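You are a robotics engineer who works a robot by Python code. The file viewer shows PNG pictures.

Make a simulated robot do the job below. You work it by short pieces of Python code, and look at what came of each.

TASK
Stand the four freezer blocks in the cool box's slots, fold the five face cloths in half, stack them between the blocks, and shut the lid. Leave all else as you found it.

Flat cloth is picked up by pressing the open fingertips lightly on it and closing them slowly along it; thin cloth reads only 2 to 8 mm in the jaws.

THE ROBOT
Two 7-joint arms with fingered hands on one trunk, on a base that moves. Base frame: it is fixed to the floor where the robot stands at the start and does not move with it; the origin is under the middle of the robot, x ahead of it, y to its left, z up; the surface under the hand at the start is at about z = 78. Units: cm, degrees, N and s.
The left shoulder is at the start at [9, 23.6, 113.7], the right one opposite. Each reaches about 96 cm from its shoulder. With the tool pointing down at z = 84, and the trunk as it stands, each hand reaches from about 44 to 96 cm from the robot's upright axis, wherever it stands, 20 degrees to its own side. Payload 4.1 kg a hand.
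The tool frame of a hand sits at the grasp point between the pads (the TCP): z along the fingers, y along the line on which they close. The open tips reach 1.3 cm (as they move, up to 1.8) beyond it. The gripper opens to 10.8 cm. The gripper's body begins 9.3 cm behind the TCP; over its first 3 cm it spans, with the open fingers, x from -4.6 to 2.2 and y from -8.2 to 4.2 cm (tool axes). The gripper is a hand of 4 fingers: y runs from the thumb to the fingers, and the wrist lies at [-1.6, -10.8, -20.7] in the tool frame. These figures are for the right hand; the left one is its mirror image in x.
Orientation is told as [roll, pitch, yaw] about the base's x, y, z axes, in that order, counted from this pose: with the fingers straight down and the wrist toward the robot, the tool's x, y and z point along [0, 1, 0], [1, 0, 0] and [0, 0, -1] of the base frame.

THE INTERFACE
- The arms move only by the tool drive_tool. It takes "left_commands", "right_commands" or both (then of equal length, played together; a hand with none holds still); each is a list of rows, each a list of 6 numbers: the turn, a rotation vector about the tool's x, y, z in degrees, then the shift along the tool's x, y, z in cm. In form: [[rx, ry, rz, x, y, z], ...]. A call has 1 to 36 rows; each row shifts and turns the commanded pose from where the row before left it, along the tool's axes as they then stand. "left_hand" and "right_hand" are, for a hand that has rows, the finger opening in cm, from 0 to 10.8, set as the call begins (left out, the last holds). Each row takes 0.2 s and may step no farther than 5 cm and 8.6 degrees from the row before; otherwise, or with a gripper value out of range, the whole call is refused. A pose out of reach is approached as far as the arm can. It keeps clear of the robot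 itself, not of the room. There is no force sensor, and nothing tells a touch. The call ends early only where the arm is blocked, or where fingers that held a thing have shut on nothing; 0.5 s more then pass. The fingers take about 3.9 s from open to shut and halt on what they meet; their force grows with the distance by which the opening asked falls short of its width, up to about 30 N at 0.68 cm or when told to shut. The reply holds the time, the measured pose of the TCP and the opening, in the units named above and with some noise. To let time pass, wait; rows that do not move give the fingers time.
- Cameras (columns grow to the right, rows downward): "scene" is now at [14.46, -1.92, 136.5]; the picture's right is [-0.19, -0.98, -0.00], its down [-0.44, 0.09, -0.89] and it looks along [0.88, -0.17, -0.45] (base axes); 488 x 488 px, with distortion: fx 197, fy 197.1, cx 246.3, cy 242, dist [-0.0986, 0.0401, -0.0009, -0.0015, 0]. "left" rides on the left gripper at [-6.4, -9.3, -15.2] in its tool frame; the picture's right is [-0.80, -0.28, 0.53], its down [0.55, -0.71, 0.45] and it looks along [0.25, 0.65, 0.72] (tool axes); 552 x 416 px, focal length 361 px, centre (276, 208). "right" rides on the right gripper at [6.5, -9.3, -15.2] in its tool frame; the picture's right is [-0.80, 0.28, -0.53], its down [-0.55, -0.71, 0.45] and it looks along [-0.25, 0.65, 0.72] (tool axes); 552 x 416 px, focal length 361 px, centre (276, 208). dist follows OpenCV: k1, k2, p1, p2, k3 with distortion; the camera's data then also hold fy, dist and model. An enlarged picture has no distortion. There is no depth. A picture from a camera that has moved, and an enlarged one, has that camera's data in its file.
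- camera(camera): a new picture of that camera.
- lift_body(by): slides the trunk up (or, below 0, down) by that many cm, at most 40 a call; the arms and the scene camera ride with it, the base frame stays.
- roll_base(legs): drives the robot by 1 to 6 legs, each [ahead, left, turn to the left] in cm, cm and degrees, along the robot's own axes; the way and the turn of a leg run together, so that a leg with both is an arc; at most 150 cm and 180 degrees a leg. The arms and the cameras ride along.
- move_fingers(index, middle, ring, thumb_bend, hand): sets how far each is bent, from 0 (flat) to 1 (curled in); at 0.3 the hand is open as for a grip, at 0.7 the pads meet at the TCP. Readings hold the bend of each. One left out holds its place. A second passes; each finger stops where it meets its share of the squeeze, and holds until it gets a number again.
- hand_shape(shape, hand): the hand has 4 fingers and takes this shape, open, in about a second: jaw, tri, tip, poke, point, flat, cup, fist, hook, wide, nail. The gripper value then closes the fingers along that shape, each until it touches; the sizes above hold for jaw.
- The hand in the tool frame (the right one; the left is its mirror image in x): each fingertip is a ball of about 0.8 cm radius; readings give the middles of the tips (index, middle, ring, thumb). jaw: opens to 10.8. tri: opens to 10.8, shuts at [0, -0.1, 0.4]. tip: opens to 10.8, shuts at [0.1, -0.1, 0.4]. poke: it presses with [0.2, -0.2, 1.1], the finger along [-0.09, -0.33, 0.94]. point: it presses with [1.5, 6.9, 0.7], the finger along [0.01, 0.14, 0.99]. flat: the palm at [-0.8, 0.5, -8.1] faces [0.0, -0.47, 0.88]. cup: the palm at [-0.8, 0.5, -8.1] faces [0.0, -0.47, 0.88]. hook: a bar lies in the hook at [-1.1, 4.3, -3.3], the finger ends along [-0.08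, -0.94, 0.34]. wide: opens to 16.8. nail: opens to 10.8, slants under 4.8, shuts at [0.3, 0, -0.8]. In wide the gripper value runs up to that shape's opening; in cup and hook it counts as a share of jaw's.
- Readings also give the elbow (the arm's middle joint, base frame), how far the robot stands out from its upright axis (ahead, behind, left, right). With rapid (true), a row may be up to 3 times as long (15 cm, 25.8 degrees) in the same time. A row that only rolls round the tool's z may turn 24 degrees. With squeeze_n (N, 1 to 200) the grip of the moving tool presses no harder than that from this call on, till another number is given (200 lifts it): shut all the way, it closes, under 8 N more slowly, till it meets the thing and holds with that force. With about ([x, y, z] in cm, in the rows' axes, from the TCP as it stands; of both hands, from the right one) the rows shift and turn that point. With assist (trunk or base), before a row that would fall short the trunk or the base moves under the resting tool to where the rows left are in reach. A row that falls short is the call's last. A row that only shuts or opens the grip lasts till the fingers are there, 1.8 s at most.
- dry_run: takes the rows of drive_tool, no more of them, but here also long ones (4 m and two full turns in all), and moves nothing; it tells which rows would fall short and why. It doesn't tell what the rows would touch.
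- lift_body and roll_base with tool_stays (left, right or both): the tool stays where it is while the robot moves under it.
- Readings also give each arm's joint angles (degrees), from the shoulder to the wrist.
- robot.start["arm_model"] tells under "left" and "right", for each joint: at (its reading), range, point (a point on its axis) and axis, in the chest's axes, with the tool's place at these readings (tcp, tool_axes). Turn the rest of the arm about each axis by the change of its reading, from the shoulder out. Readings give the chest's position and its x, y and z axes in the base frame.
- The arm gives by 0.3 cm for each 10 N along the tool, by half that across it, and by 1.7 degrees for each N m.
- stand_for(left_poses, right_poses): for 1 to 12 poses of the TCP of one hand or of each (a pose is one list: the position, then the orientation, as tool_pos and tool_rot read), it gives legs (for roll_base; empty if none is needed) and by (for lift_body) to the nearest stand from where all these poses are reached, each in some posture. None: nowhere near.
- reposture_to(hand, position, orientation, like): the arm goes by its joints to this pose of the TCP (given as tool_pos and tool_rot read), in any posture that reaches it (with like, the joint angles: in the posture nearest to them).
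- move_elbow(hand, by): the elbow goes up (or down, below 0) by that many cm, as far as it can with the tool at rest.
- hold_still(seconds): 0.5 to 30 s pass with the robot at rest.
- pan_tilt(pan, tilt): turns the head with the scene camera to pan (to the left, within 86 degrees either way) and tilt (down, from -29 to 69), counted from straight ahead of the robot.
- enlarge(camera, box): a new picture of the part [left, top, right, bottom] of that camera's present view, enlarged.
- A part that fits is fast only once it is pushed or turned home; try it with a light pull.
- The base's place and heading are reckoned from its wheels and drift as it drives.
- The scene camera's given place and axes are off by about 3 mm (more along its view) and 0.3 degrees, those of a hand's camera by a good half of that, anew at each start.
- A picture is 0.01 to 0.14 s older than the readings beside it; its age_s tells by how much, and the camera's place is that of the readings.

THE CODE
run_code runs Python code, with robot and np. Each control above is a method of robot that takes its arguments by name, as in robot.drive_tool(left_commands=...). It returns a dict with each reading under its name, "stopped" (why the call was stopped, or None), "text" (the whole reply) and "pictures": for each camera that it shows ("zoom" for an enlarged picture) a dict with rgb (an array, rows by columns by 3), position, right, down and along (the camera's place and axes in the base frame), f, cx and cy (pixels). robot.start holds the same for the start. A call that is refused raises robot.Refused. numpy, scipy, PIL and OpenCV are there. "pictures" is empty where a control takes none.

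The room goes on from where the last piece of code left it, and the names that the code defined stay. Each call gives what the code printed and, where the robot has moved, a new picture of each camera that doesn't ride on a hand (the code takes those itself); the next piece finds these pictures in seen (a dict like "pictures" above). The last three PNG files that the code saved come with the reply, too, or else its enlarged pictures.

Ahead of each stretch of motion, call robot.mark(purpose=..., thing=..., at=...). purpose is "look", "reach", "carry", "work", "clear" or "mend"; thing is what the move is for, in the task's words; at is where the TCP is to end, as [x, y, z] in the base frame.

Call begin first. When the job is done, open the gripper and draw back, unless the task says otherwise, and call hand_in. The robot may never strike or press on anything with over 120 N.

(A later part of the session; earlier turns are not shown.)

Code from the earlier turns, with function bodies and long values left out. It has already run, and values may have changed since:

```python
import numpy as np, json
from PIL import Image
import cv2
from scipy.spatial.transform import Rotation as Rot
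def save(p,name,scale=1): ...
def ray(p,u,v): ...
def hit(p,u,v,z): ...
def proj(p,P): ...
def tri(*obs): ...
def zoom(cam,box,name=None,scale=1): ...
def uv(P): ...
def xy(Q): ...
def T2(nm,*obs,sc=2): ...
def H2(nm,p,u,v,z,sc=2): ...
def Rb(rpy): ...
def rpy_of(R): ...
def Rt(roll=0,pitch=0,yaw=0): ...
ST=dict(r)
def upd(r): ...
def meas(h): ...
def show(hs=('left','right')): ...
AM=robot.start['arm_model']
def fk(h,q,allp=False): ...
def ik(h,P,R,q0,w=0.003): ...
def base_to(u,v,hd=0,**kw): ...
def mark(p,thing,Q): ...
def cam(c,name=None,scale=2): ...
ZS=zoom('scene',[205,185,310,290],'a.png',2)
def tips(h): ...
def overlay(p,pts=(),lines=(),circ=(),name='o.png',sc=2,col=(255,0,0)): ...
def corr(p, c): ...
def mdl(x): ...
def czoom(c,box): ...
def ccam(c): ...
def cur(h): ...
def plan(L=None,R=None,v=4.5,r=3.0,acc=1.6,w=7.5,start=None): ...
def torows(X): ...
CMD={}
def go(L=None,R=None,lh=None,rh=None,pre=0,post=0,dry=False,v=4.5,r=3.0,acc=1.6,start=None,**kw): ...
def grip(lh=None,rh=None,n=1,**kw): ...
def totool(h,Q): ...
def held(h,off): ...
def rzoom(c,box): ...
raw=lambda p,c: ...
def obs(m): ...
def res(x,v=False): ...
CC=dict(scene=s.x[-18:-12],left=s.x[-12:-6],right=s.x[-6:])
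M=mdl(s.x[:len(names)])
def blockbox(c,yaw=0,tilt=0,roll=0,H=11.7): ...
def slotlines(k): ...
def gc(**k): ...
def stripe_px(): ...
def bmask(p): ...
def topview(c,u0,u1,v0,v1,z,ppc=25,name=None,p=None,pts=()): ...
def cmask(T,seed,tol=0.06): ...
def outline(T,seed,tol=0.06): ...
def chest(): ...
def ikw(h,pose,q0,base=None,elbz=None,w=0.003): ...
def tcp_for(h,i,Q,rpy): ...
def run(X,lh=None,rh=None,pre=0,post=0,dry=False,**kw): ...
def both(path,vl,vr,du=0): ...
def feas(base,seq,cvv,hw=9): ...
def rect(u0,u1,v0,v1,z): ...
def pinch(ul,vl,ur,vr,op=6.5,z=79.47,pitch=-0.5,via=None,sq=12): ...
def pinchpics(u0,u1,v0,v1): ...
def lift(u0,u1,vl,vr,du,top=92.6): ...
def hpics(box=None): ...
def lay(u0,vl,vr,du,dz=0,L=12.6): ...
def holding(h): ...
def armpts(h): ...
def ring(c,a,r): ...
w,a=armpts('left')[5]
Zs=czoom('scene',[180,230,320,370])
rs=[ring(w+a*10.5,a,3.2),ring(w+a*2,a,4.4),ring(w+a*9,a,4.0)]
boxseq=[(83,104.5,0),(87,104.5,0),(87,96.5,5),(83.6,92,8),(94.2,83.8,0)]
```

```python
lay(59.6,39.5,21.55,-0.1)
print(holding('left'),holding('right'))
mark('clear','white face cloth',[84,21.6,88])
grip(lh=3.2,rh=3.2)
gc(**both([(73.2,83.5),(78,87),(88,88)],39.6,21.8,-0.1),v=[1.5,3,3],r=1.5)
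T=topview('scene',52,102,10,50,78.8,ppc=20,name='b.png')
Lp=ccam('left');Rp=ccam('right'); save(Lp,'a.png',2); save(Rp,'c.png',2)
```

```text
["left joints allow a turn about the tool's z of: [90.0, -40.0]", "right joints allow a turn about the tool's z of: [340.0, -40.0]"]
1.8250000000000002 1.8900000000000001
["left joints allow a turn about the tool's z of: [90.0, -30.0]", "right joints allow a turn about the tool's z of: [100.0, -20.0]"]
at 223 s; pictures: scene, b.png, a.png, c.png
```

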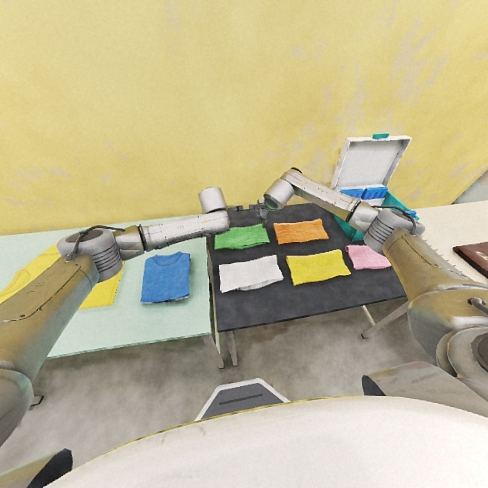

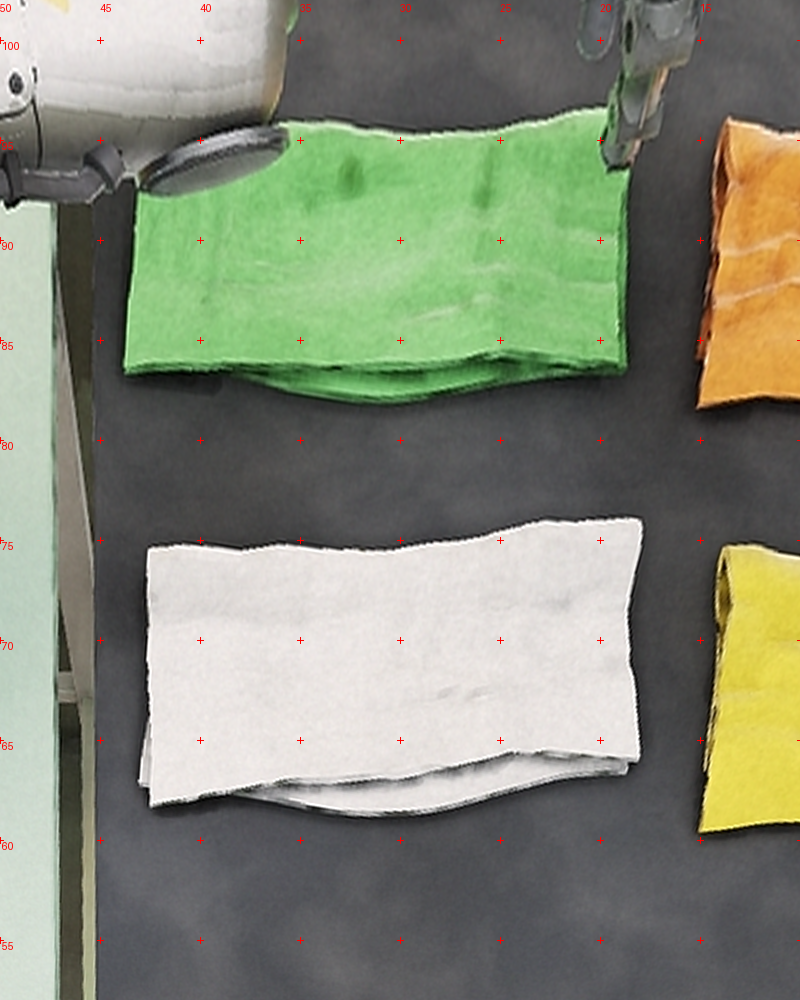

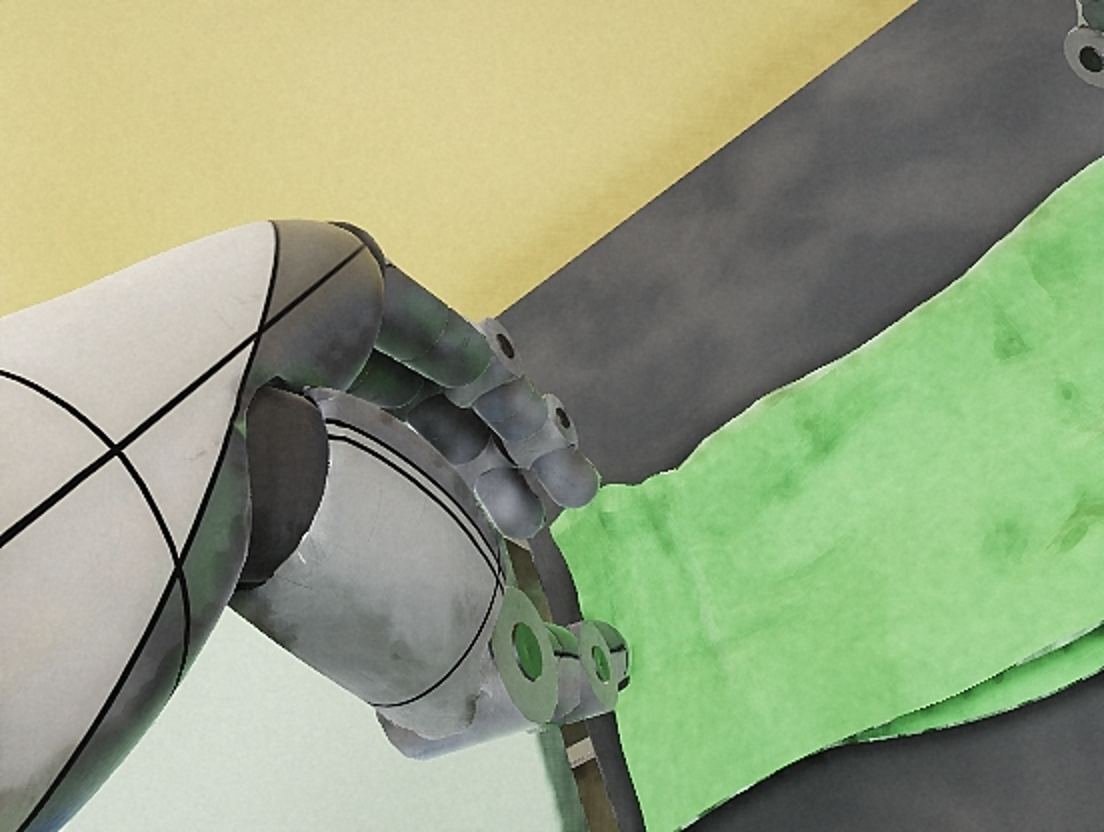

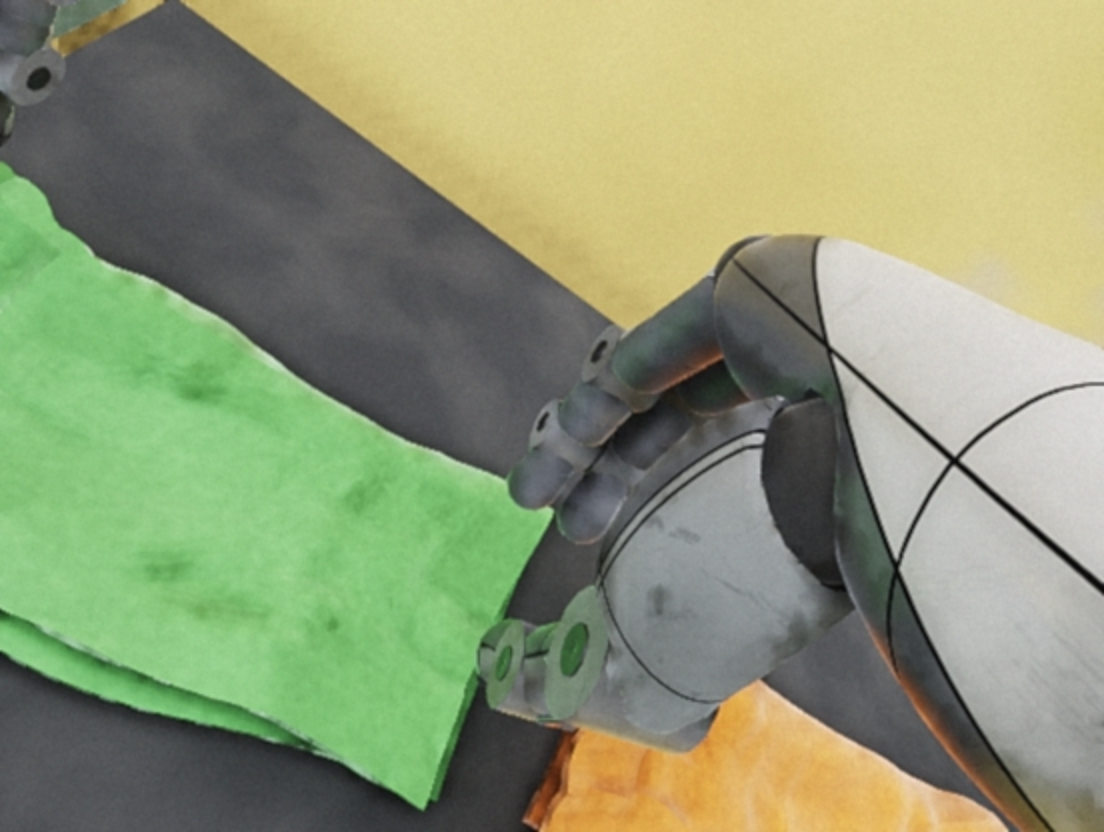

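```python
def two_tops(u0,u1,v0,v1,z,name='a.png',ppc=18):
    ims=[]
    for c in ('left','right'):
        topview(c,u0,u1,v0,v1,z,ppc=ppc,name='/tmp/t.png',p=ccam(c)); ims.append(np.array(Image.open('/tmp/t.png')))
    Image.fromarray(np.vstack(ims)).save(name)
two_tops(79,102,14,48,79.3,ppc=24)
T2('FL tip',(Lp,552,527),(Rp,0,160)); T2('notch',(Lp,678,469),(Rp,55,222))
T2('b',(Lp,760,402),(Rp,95,255))
Zs=czoom('scene',[265,210,345,290]); save(Zs,'b.png',2)
```

```text
FL tip [100.47  46.64  71.96] [0.21, 0.21]
notch [89.36 36.23 86.98] [0.09, 0.09]
b [86.6  33.46 91.27] [0.12, 0.12]
at 223 s; pictures: t.png, a.png, b.png
```

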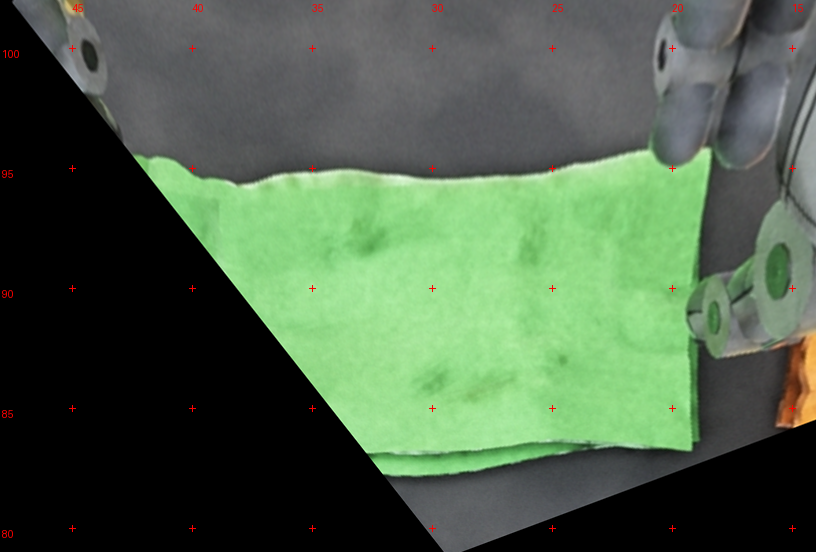

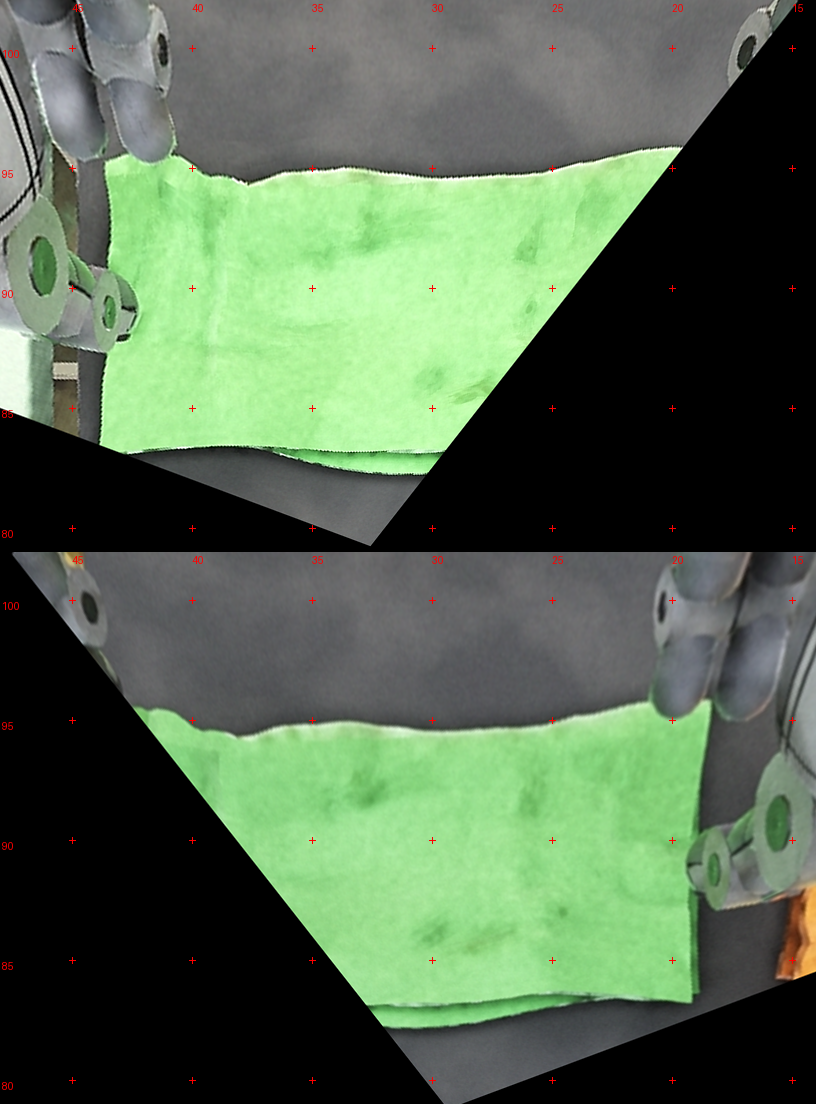

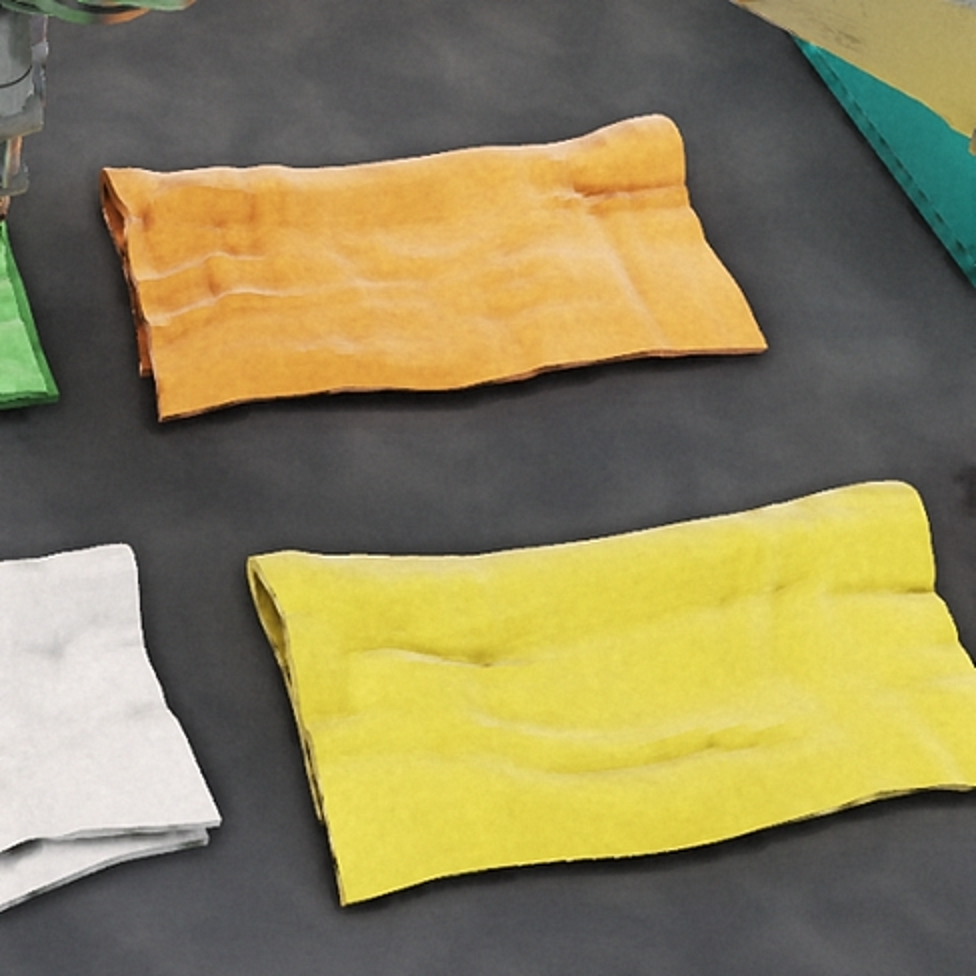

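```python
mark('reach','green face cloth',[94.5,21.8,79.5])
pinch(93.9,39.6,94.5,21.8,op=3.8,z=79.5,pitch=5)
print(holding('left'),holding('right'))
T=pinchpics(76,106,12,50)
```

```text
["left joints allow a turn about the tool's z of: [20.0, -10.0]", "right joints allow a turn about the tool's z of: [40.0, 0.0]"]
left [94.14 39.67 79.54 -0.1   5.   -0.1 ] 3.8
right [94.51 21.98 79.59  0.1   4.8   0.  ] 3.78
left [94.1  39.59 79.62 -0.1   5.   -0.1 ] 0.0 [[-0.78, -0.04, 0.36], [0.93, 0.22, 0.48], [2.69, 0.11, -0.01], [-0.03, -1.69, 0.33]]
right [94.57 21.96 79.72  0.1   4.8   0.  ] 0.0 [[0.95, 0.21, 0.34], [-0.97, 0.5, 0.48], [-2.63, 0.03, 0.13], [-0.03, -1.51, 0.31]]
1.78 1.865
at 228 s; pictures: scene, a.png, b.png, c.png
```

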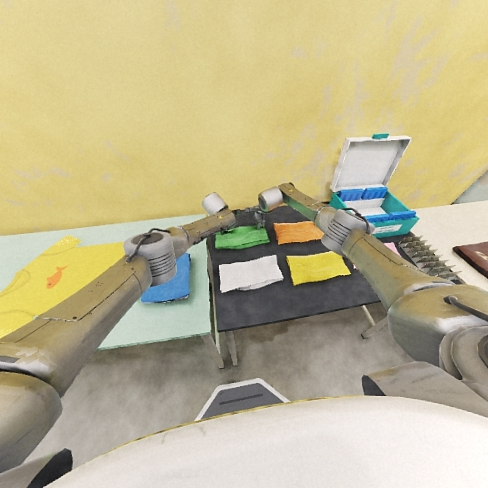

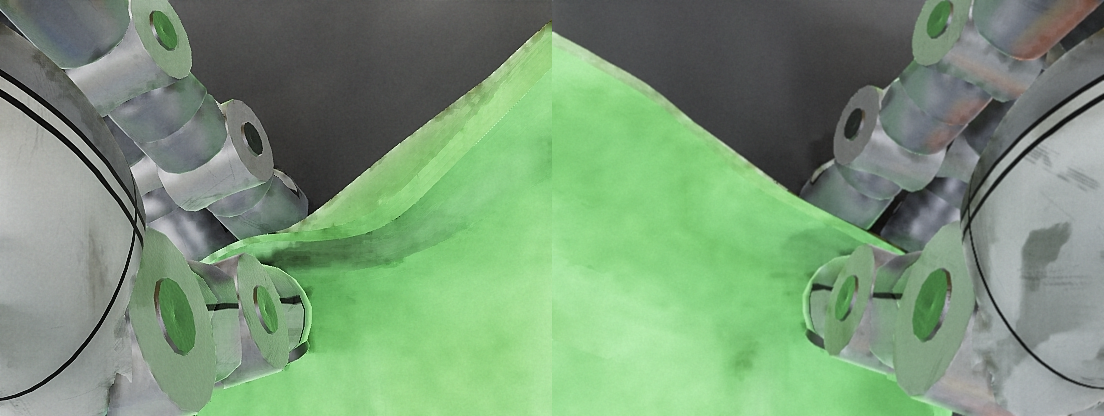

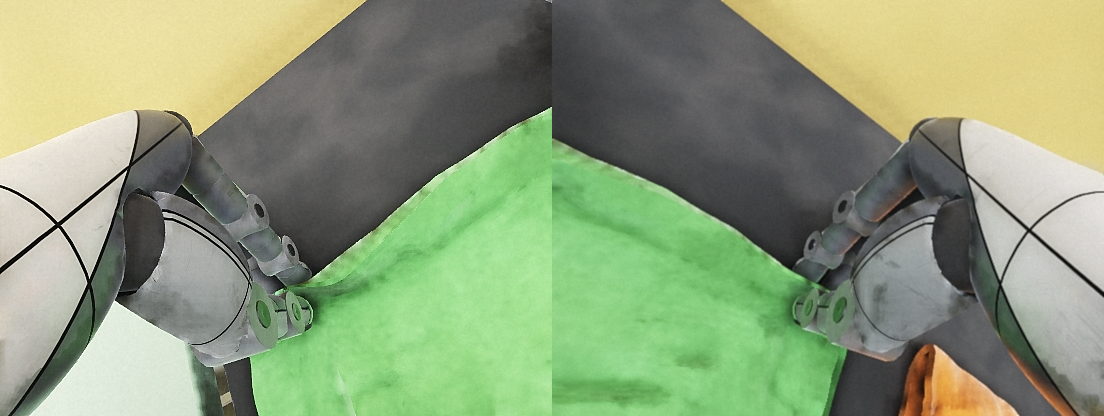

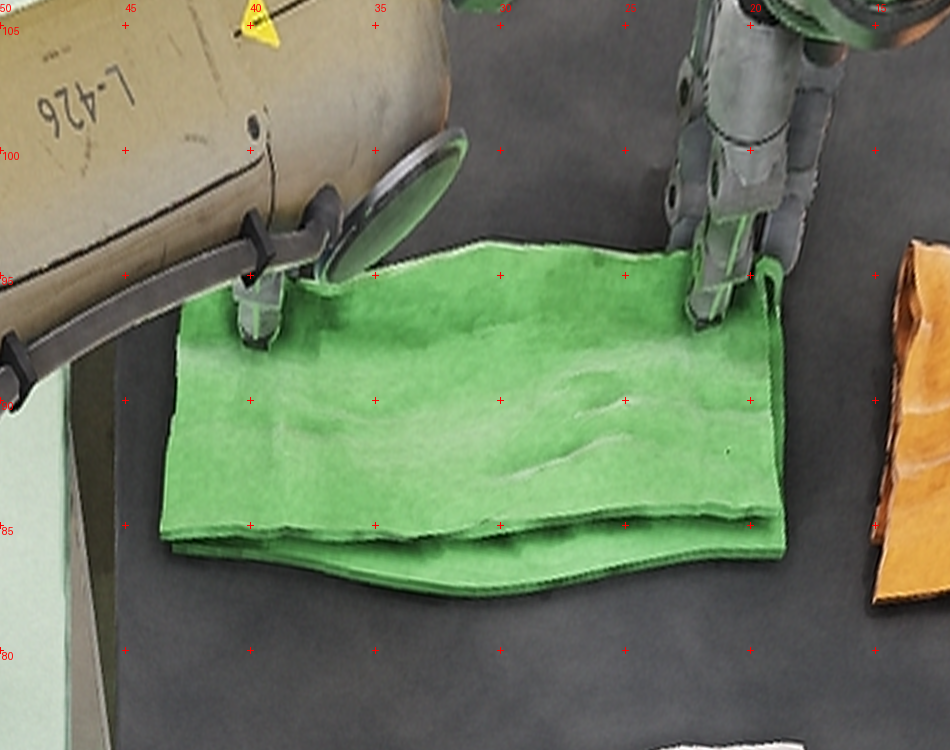

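```python
mark('carry','green face cloth',[94.2,-45.2,83.8])
gc(L=[[93.3,39.6,83,0,3,0],[89,39.6,91,0,0,0],[80,39.6,104.5]],R=[[93.7,21.8,83,0,3,0],[89.2,21.8,91,0,0,0],[80,21.8,104.5]],v=[1.3,2.2,2.8],acc=0.6)
print(holding('left'),holding('right')); show()
hpics([180,150,320,290])
```

```text
["left joints allow a turn about the tool's z of: [150.0, -40.0]", "right joints allow a turn about the tool's z of: [330.0, -30.0]"]
1.78 1.81
left uvz [ 79.98  39.81 104.5 ] rpy [-0.2  0.1  0.1] w 0.0 q [75.5, 32.0, -68.2, 104.7, 44.6, -89.7, 84.2] elb [ 57.51  73.47 120.1 ]
right uvz [ 79.89  22.   104.61] rpy [-0.2  0.  -0.2] w 0.0 q [63.3, 54.9, -45.3, 98.6, -126.5, 82.2, -129.2] elb [ 50.66  -7.02 120.2 ]
base [11.99 40.58] 0.6 chest z 124.34 t 232.3 stopped None
at 233 s; pictures: scene, a.png, b.png
```

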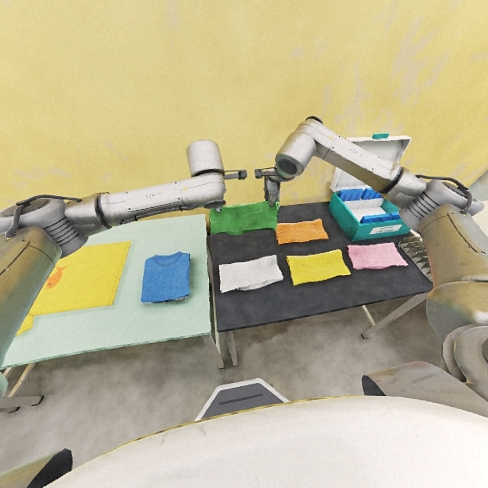

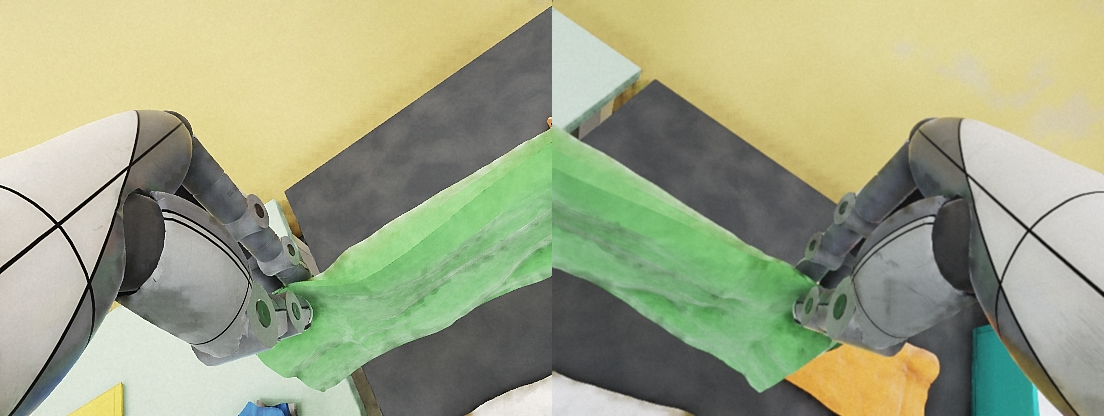

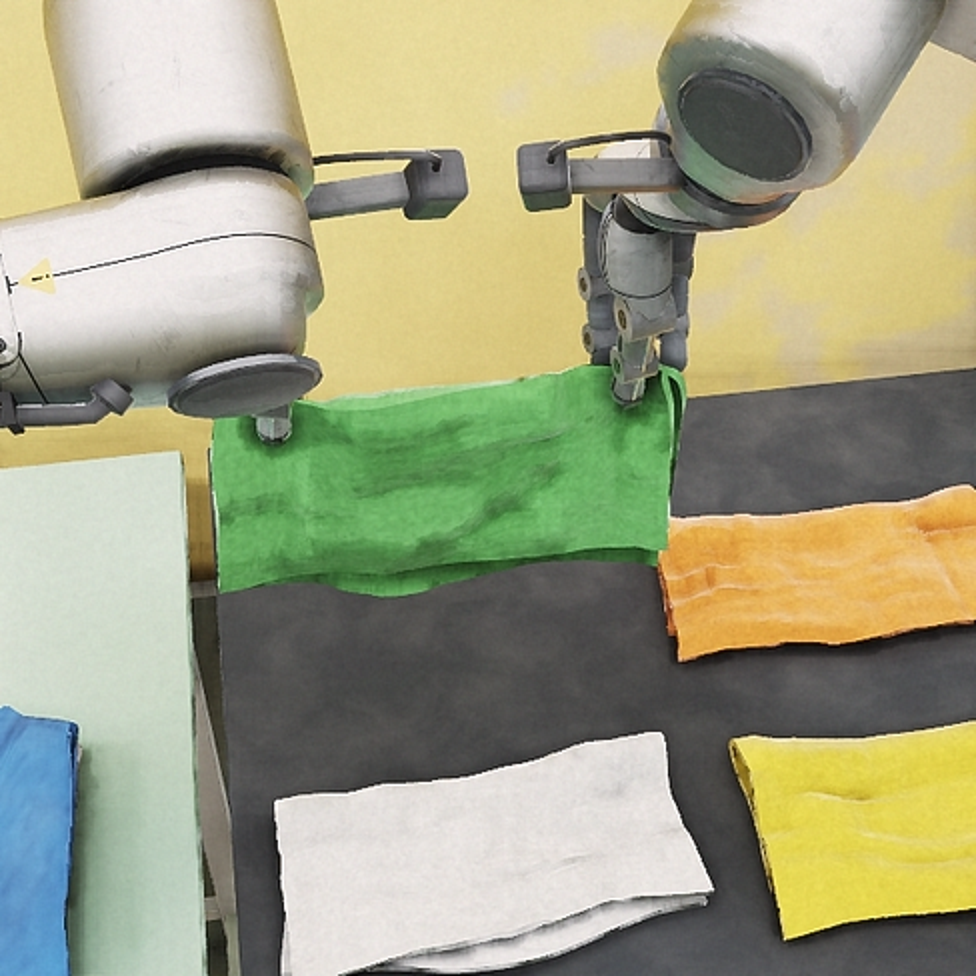

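```python
base_to(17.5,-22)
for h in ('left','right'): CMD[h]=cur(h)
print(holding('left'),holding('right')); show()
def boxlines(du=0,dv=0):
    B=lambda a,b,z: M['B'](a+du,b+dv,z); W=M['W']/2; D=M['D']; t=M['t']; zr=M['zr']
    return [[B(0,W,zr),B(D,W,zr),B(D,-W,zr),B(0,-W,zr),B(0,W,zr)],[B(t,W-t,zr),B(D-t,W-t,zr),B(D-t,-W+t,zr),B(t,-W+t,zr),B(t,W-t,zr)],[B(0,W,zr),B(0,W,78.15),B(0,-W,78.15),B(0,-W,zr)]]
Zs=czoom('scene',[190,150,340,300]); overlay(Zs,lines=boxlines(),name='a.png')
Lp=ccam('left');Rp=ccam('right'); overlay(Lp,lines=boxlines(),name='b.png'); overlay(Rp,lines=boxlines(),name='c.png')
```

```text
leg [5.18, -62.61, -0.6]
1.845 1.81
left uvz [ 85.46 -23.58 104.48] rpy [-0.1  0.1 -0.6] w 0.0 q [75.5, 32.0, -68.2, 104.6, 44.7, -89.7, 84.2] elb [ 63.38  10.3  120.1 ]
right uvz [ 85.14 -41.39 104.55] rpy [-0.2  0.  -1. ] w 0.0 q [63.3, 54.9, -45.3, 98.5, -126.5, 82.2, -129.2] elb [ 55.49 -70.03 120.2 ]
base [ 17.7  -22.11] -0.2 chest z 124.34 t 237.6 stopped None
at 238 s; pictures: scene, a.png, b.png, c.png
```

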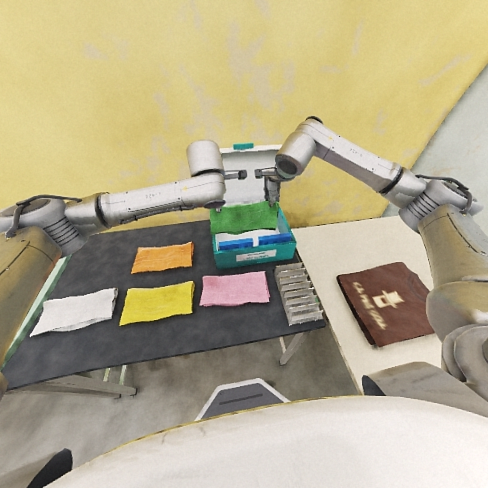

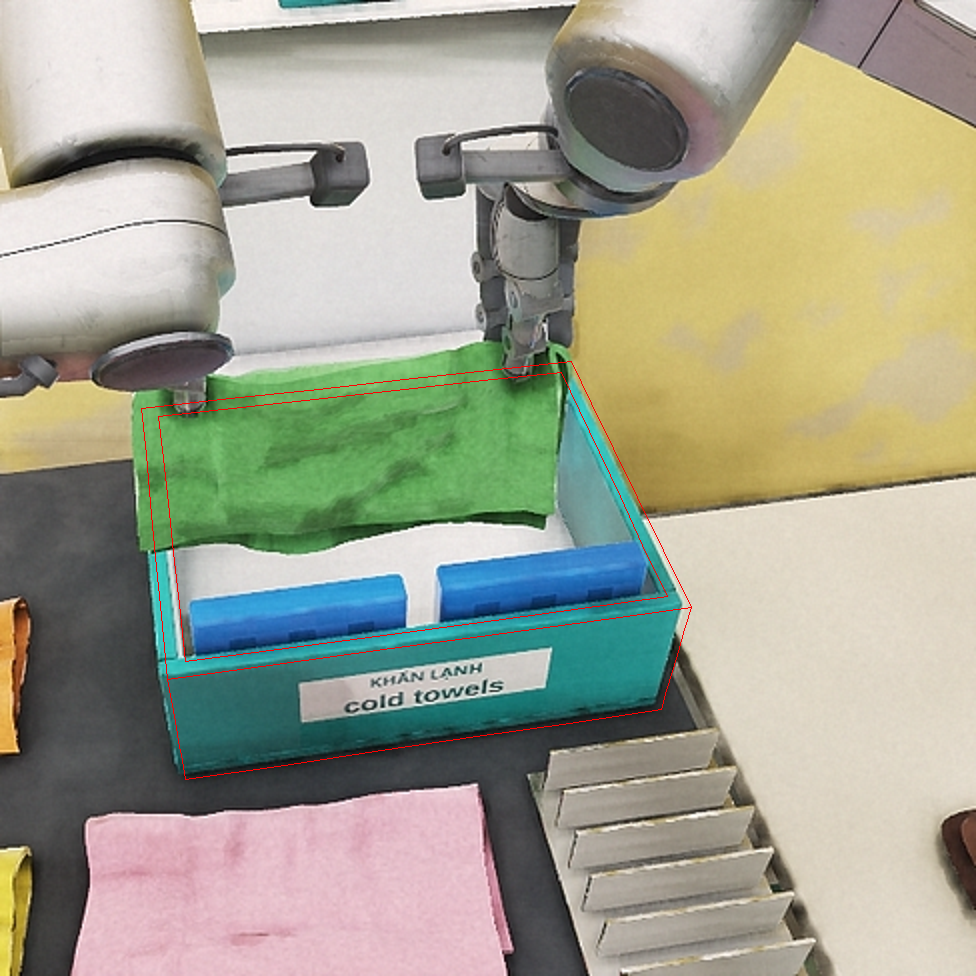

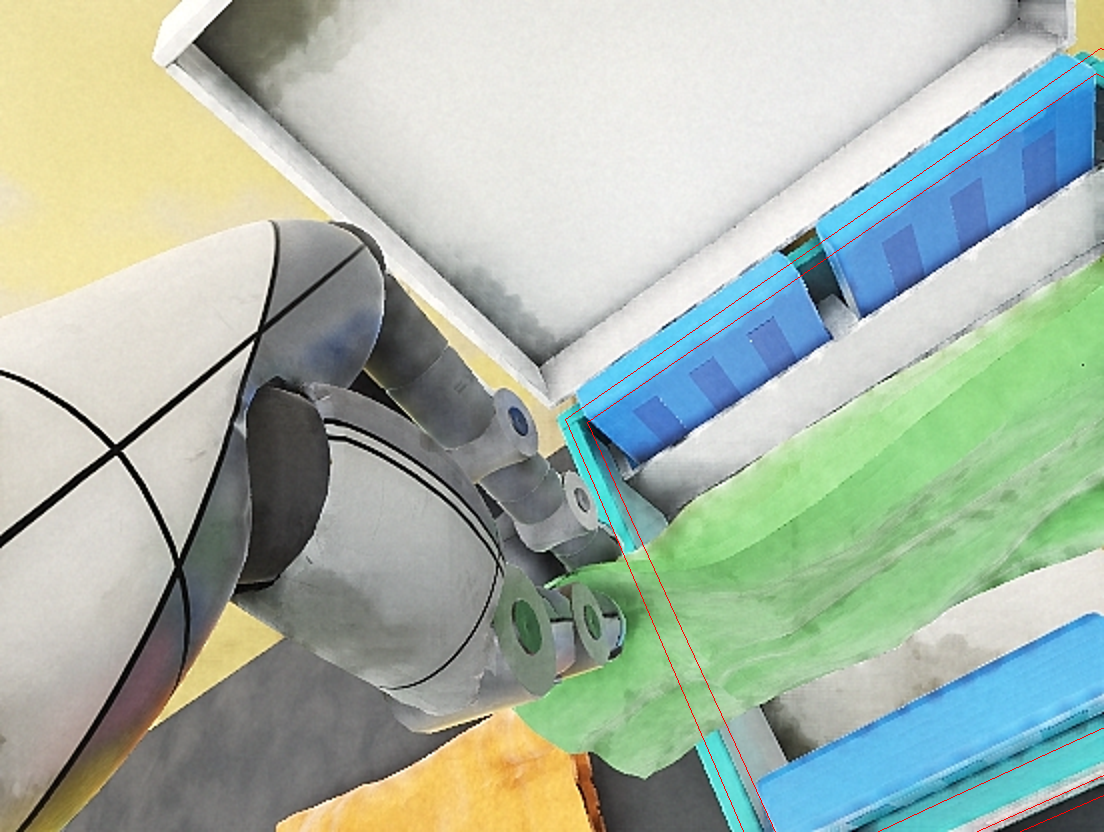

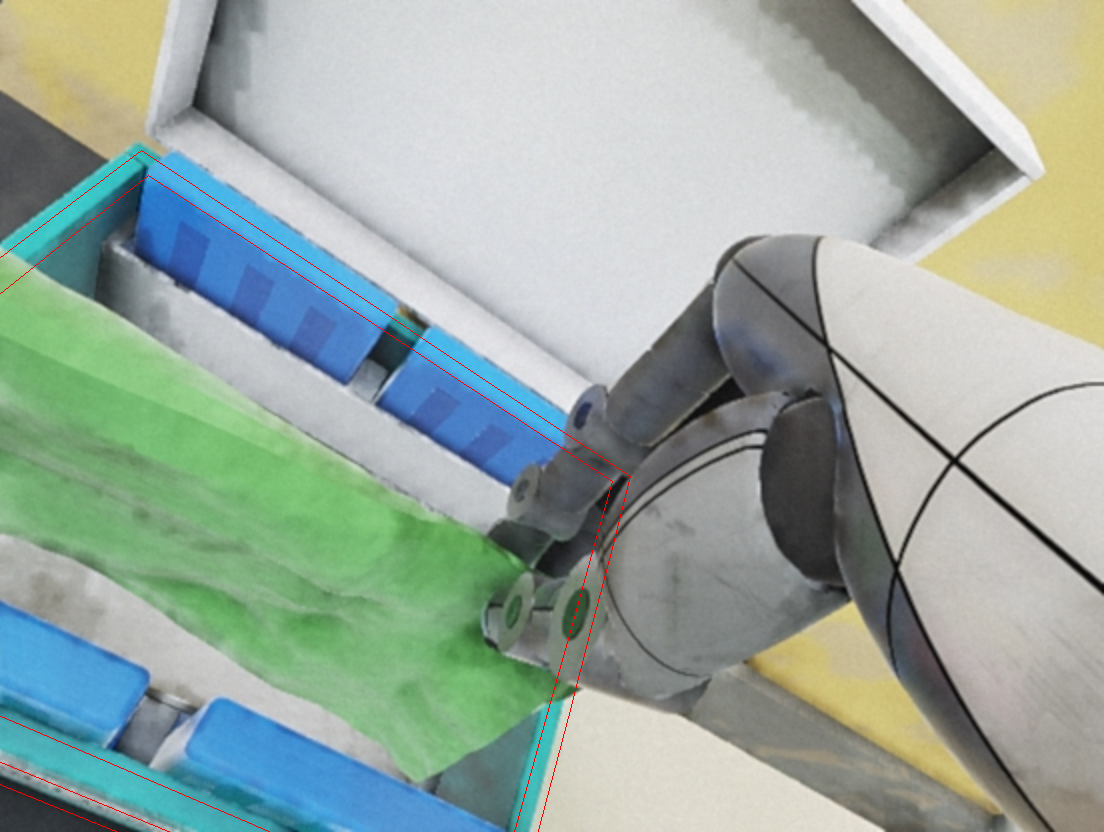

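```python
def label_pts(p,du=0,dv=0):
    g=p['rgb'].astype(float); m=(g[...,0]>0.85*g[...,1])&(g[...,0]>120)
    reg=np.zeros(m.shape,'u1'); q=proj(p,xy(np.array([[78+du,-26.3+dv,80.6],[78+du,-46.4+dv,80.6],[78+du,-46.4+dv,87],[78+du,-26.3+dv,87]])))
    cv2.fillPoly(reg,[np.round(q).astype('i4')],1); m=(m&(reg>0)).astype('u1')
    n,lab,st,_=cv2.connectedComponentsWithStats(m); k=1+np.argmax(st[1:,4])
    hull=cv2.convexHull(np.argwhere(lab==k)[:,::-1].astype('i4')); f=np.zeros_like(m); cv2.fillPoly(f,[hull],1)
    I,J=np.nonzero(f); d=np.array(p['along'])+((J-p['cx'])/p['f'])[:,None]*p['right']+((I-p['cy'])/p['f'])[:,None]*p['down']
    o=uv(p['position']); d=uv(d); P=o+d*((78+du-o[0])/d[:,0])[:,None]
    return P,o
P0,o0=label_pts(corr(ZS,CC['scene'])); LAB=(P0[:,1].min(),P0[:,1].max(),np.percentile(P0[:,2],2),np.percentile(P0[:,2],98)); print(LAB)
def register():
    q=proj(ccam('scene'),xy([78,-36.3,84])); p=czoom('scene',[q[0]-41,q[1]-41,q[0]+41,q[1]+41]); du=dv=0
    for it in range(3):
        P,o=label_pts(p,du,dv); zc=(np.percentile(P[:,2],2)+np.percentile(P[:,2],98))/2; vc=(P[:,1].min()+P[:,1].max())/2
        z0=(LAB[2]+LAB[3])/2; k=(z0-o[2])/(zc-o[2]); du=o[0]+k*(78+du-o[0])-78; dv=o[1]+k*(vc-o[1])-(LAB[0]+LAB[1])/2
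    print('box du,dv',round(du,2),round(dv,2),'label w',round(np.ptp(P[:,1]),2),'vs',round(LAB[1]-LAB[0],2),'h',round(np.ptp(np.percentile(P[:,2],[2,98])),2),round(LAB[3]-LAB[2],2))
    return du,dv
DU,DV=register()
H2('rim BL',Lp,559,415,M['zr']);H2('rim BL',Rp,139,142,M['zr'])
Zl=czoom('scene',[200,125,290,215]); save(Zl,'a.png',2)
T2('lid TL front',(Lp,166,68),(Zs,0,0)) if False else None
overlay(Lp,lines=boxlines(DU,DV),name='b.png'); overlay(Rp,lines=boxlines(DU,DV),name='c.png')
```

```text
(np.float64(-44.41807765431358), np.float64(-28.40559769135803), np.float64(81.85931057125686), np.float64(85.81463835905973))
box du,dv 0.47 0.46 label w 16.07 vs 16.01 h 3.92 3.96
rim BL [104.08 -19.88  88.47]
rim BL [103.86 -19.74  88.47]
at 238 s; pictures: a.png, b.png, c.png
```

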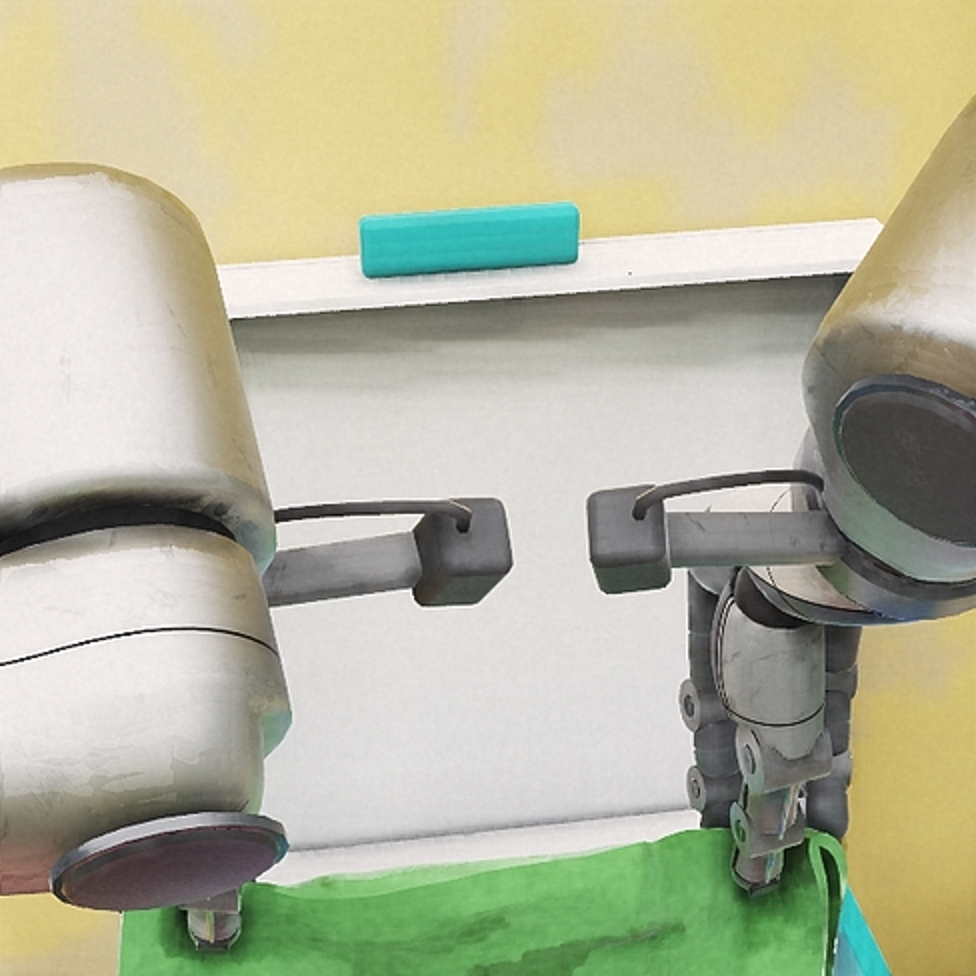

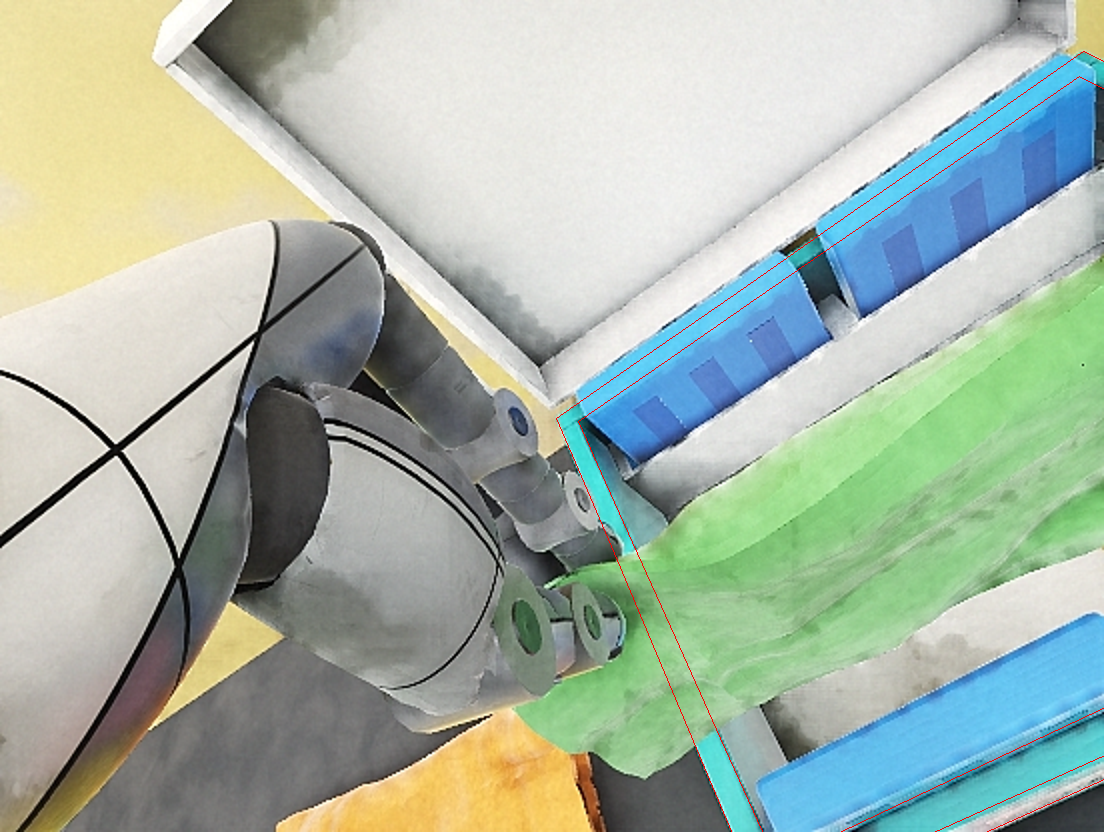

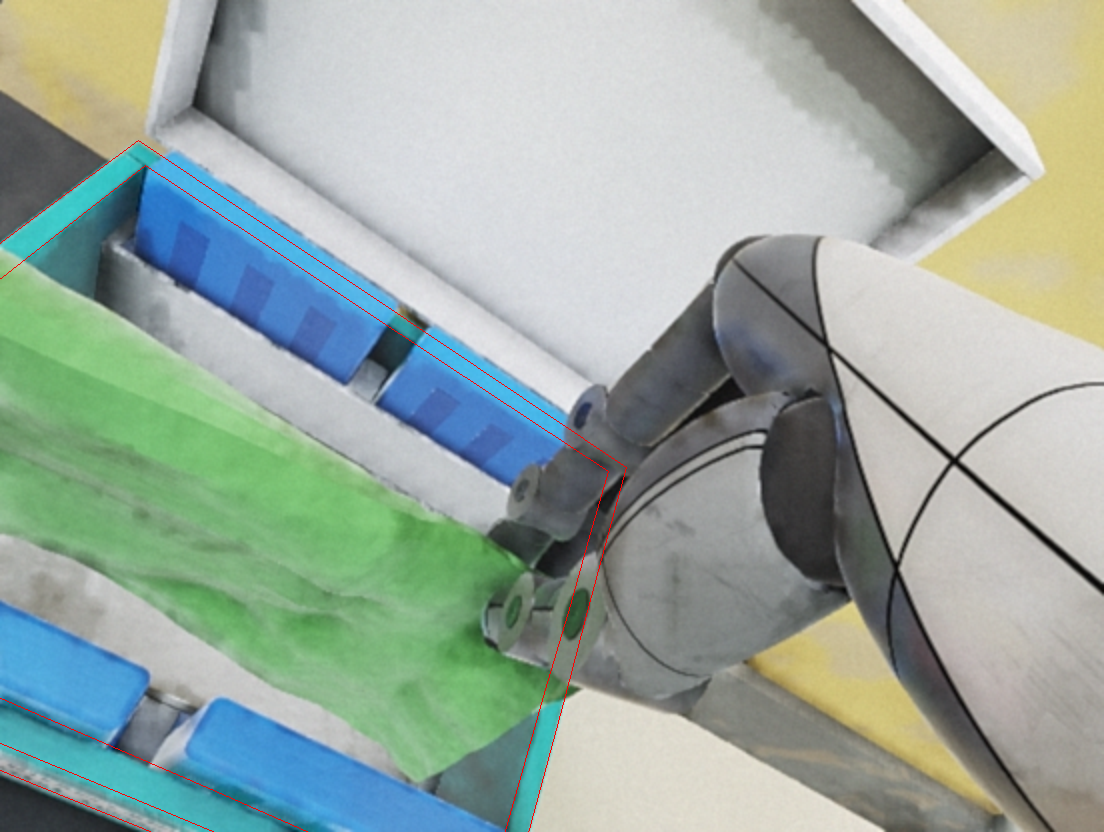

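```python
print(cur('left'),cur('right'))
T2('top layer R corner',(Rp,417,781),(Zs,555,513)); T2('L corner',(Lp,645,777),(Zs,138,551))
T2('bottom mid',(Zs,305,553),(Lp,917,630),(Rp,95,572))
for z in (91,92,93): print(z,uv(hit(Lp,917/2,630/2,z)),uv(hit(Rp,190/2,630/2,z)),uv(hit(Zs,305/2,553/2,z)))
def boxpath(dz,hang=12.3):
    # returns (u,z,pitch) waypoints in box-registered frame; dz = surface height above table
    zt=78.3+dz+hang+0.6
    P=[(87,104.5,0),(86.8,max(zt+4.5,97),4),(84.3,zt+1.0,7),(85.3,zt-1.5,6),(88.8,zt-4.2,3),(92.3,zt-7.2,0),(94.2,zt-9.0,0)]
    return [(u+DU,z,p) for u,z,p in P]
print(boxpath(1.0))
vc=-36.3+DV
gc(**both(boxpath(1.0),vc+8.9,vc-8.9),v=[2,2.2,1.5,1.2,1.2,1.2,1.2],r=1.2,acc=0.5,dry=True)
```

```text
[ 85.46 -23.58 104.48  -0.1    0.1   -0.6 ] [ 85.14 -41.39 104.55  -0.2    0.    -1.  ]
top layer R corner [ 81.39 -43.94  94.78] [0.02, 0.02]
L corner [ 82.67 -19.56  94.54] [0.03, 0.03]
bottom mid [ 83.95 -30.16  90.92] [0.89, 0.4, 1.17]
91 [ 83.68 -29.83  91.  ] [ 83.45 -35.13  91.  ] [ 84.33 -29.38  91.  ]
92 [ 83.42 -29.83  92.  ] [ 83.19 -35.11  92.  ] [ 83.34 -29.27  92.  ]
93 [ 83.16 -29.83  93.  ] [ 82.92 -35.09  93.  ] [ 82.36 -29.16  93.  ]
[(np.float64(87.46828837408526), 104.5, 0), (np.float64(87.26828837408526), 97, 4), (np.float64(84.76828837408526), 93.19999999999999, 7), (np.float64(85.76828837408526), 90.69999999999999, 6), (np.float64(89.26828837408526), 87.99999999999999, 3), (np.float64(92.76828837408526), 84.99999999999999, 0), (np.float64(94.66828837408526), 83.19999999999999, 0)]
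25 every row is in reach
left fingertips at the last pose, as now bent (base frame): [[97.5, 15.5, 82.8], [96.9, 17.0, 82.7], [96.1, 18.6, 83.2], [95.6, 15.4, 82.9]]
right fingertips at the last pose, as now bent (base frame): [[104.7, 0.9, 82.8], [105.6, -0.6, 82.6], [105.9, -2.4, 83.2], [103.5, -0.6, 82.8]]
at 238 s; pictures: scene
```

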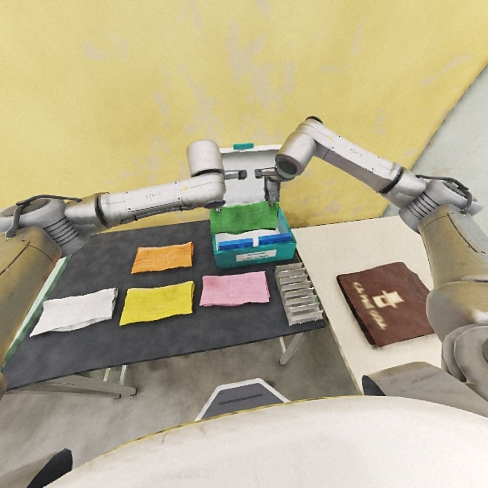

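```python
def boxpath(dz,hang=12.4,lean=2.0):
    zt=78.3+dz+hang
    u0=83.9+lean
    ue=94.2
    P=[(88.5,104.5,0),(88.5,max(zt+4.5,96.5),0),(u0,zt+0.7,0),(u0+0.1*(ue-u0),zt-1.4,0),(u0+0.42*(ue-u0),zt-4.0,0),(u0+0.76*(ue-u0),zt-6.7,0),(ue,zt-9.0,0)]
    return [(u+DU,z,p) for u,z,p in P]
gc(**both(boxpath(1.0),vc+8.9,vc-8.9),v=[1.8,2.2,1.5,1.2,1.2,1.2,1.2],r=1.2,acc=0.5)
show(); print(holding('left'),holding('right'))
Lp=ccam('left');Rp=ccam('right'); save(Lp,'a.png',2); save(Rp,'b.png',2)
Zs=czoom('scene',[190,170,320,300]); save(Zs,'c.png',2)
```

```text
["left joints allow a turn about the tool's z of: [50.0, -30.0]", "right joints allow a turn about the tool's z of: [90.0, -10.0]"]
left uvz [ 94.69 -26.97  82.68] rpy [-0.1 -0.1 -0.2] w 0.0 q [66.5, 13.4, -79.5, 62.7, 33.1, -60.9, 78.6] elb [ 61.45   0.37 110.  ]
right uvz [ 94.69 -44.78  82.73] rpy [-0.2  0.   0.1] w 0.0 q [53.6, 41.4, -51.6, 65.3, -134.5, 53.1, -143.9] elb [ 56.13 -64.47 110.3 ]
base [ 17.7  -22.11] -0.2 chest z 124.34 t 243.2 stopped None
1.845 1.81
at 243 s; pictures: scene, a.png, b.png, c.png
```

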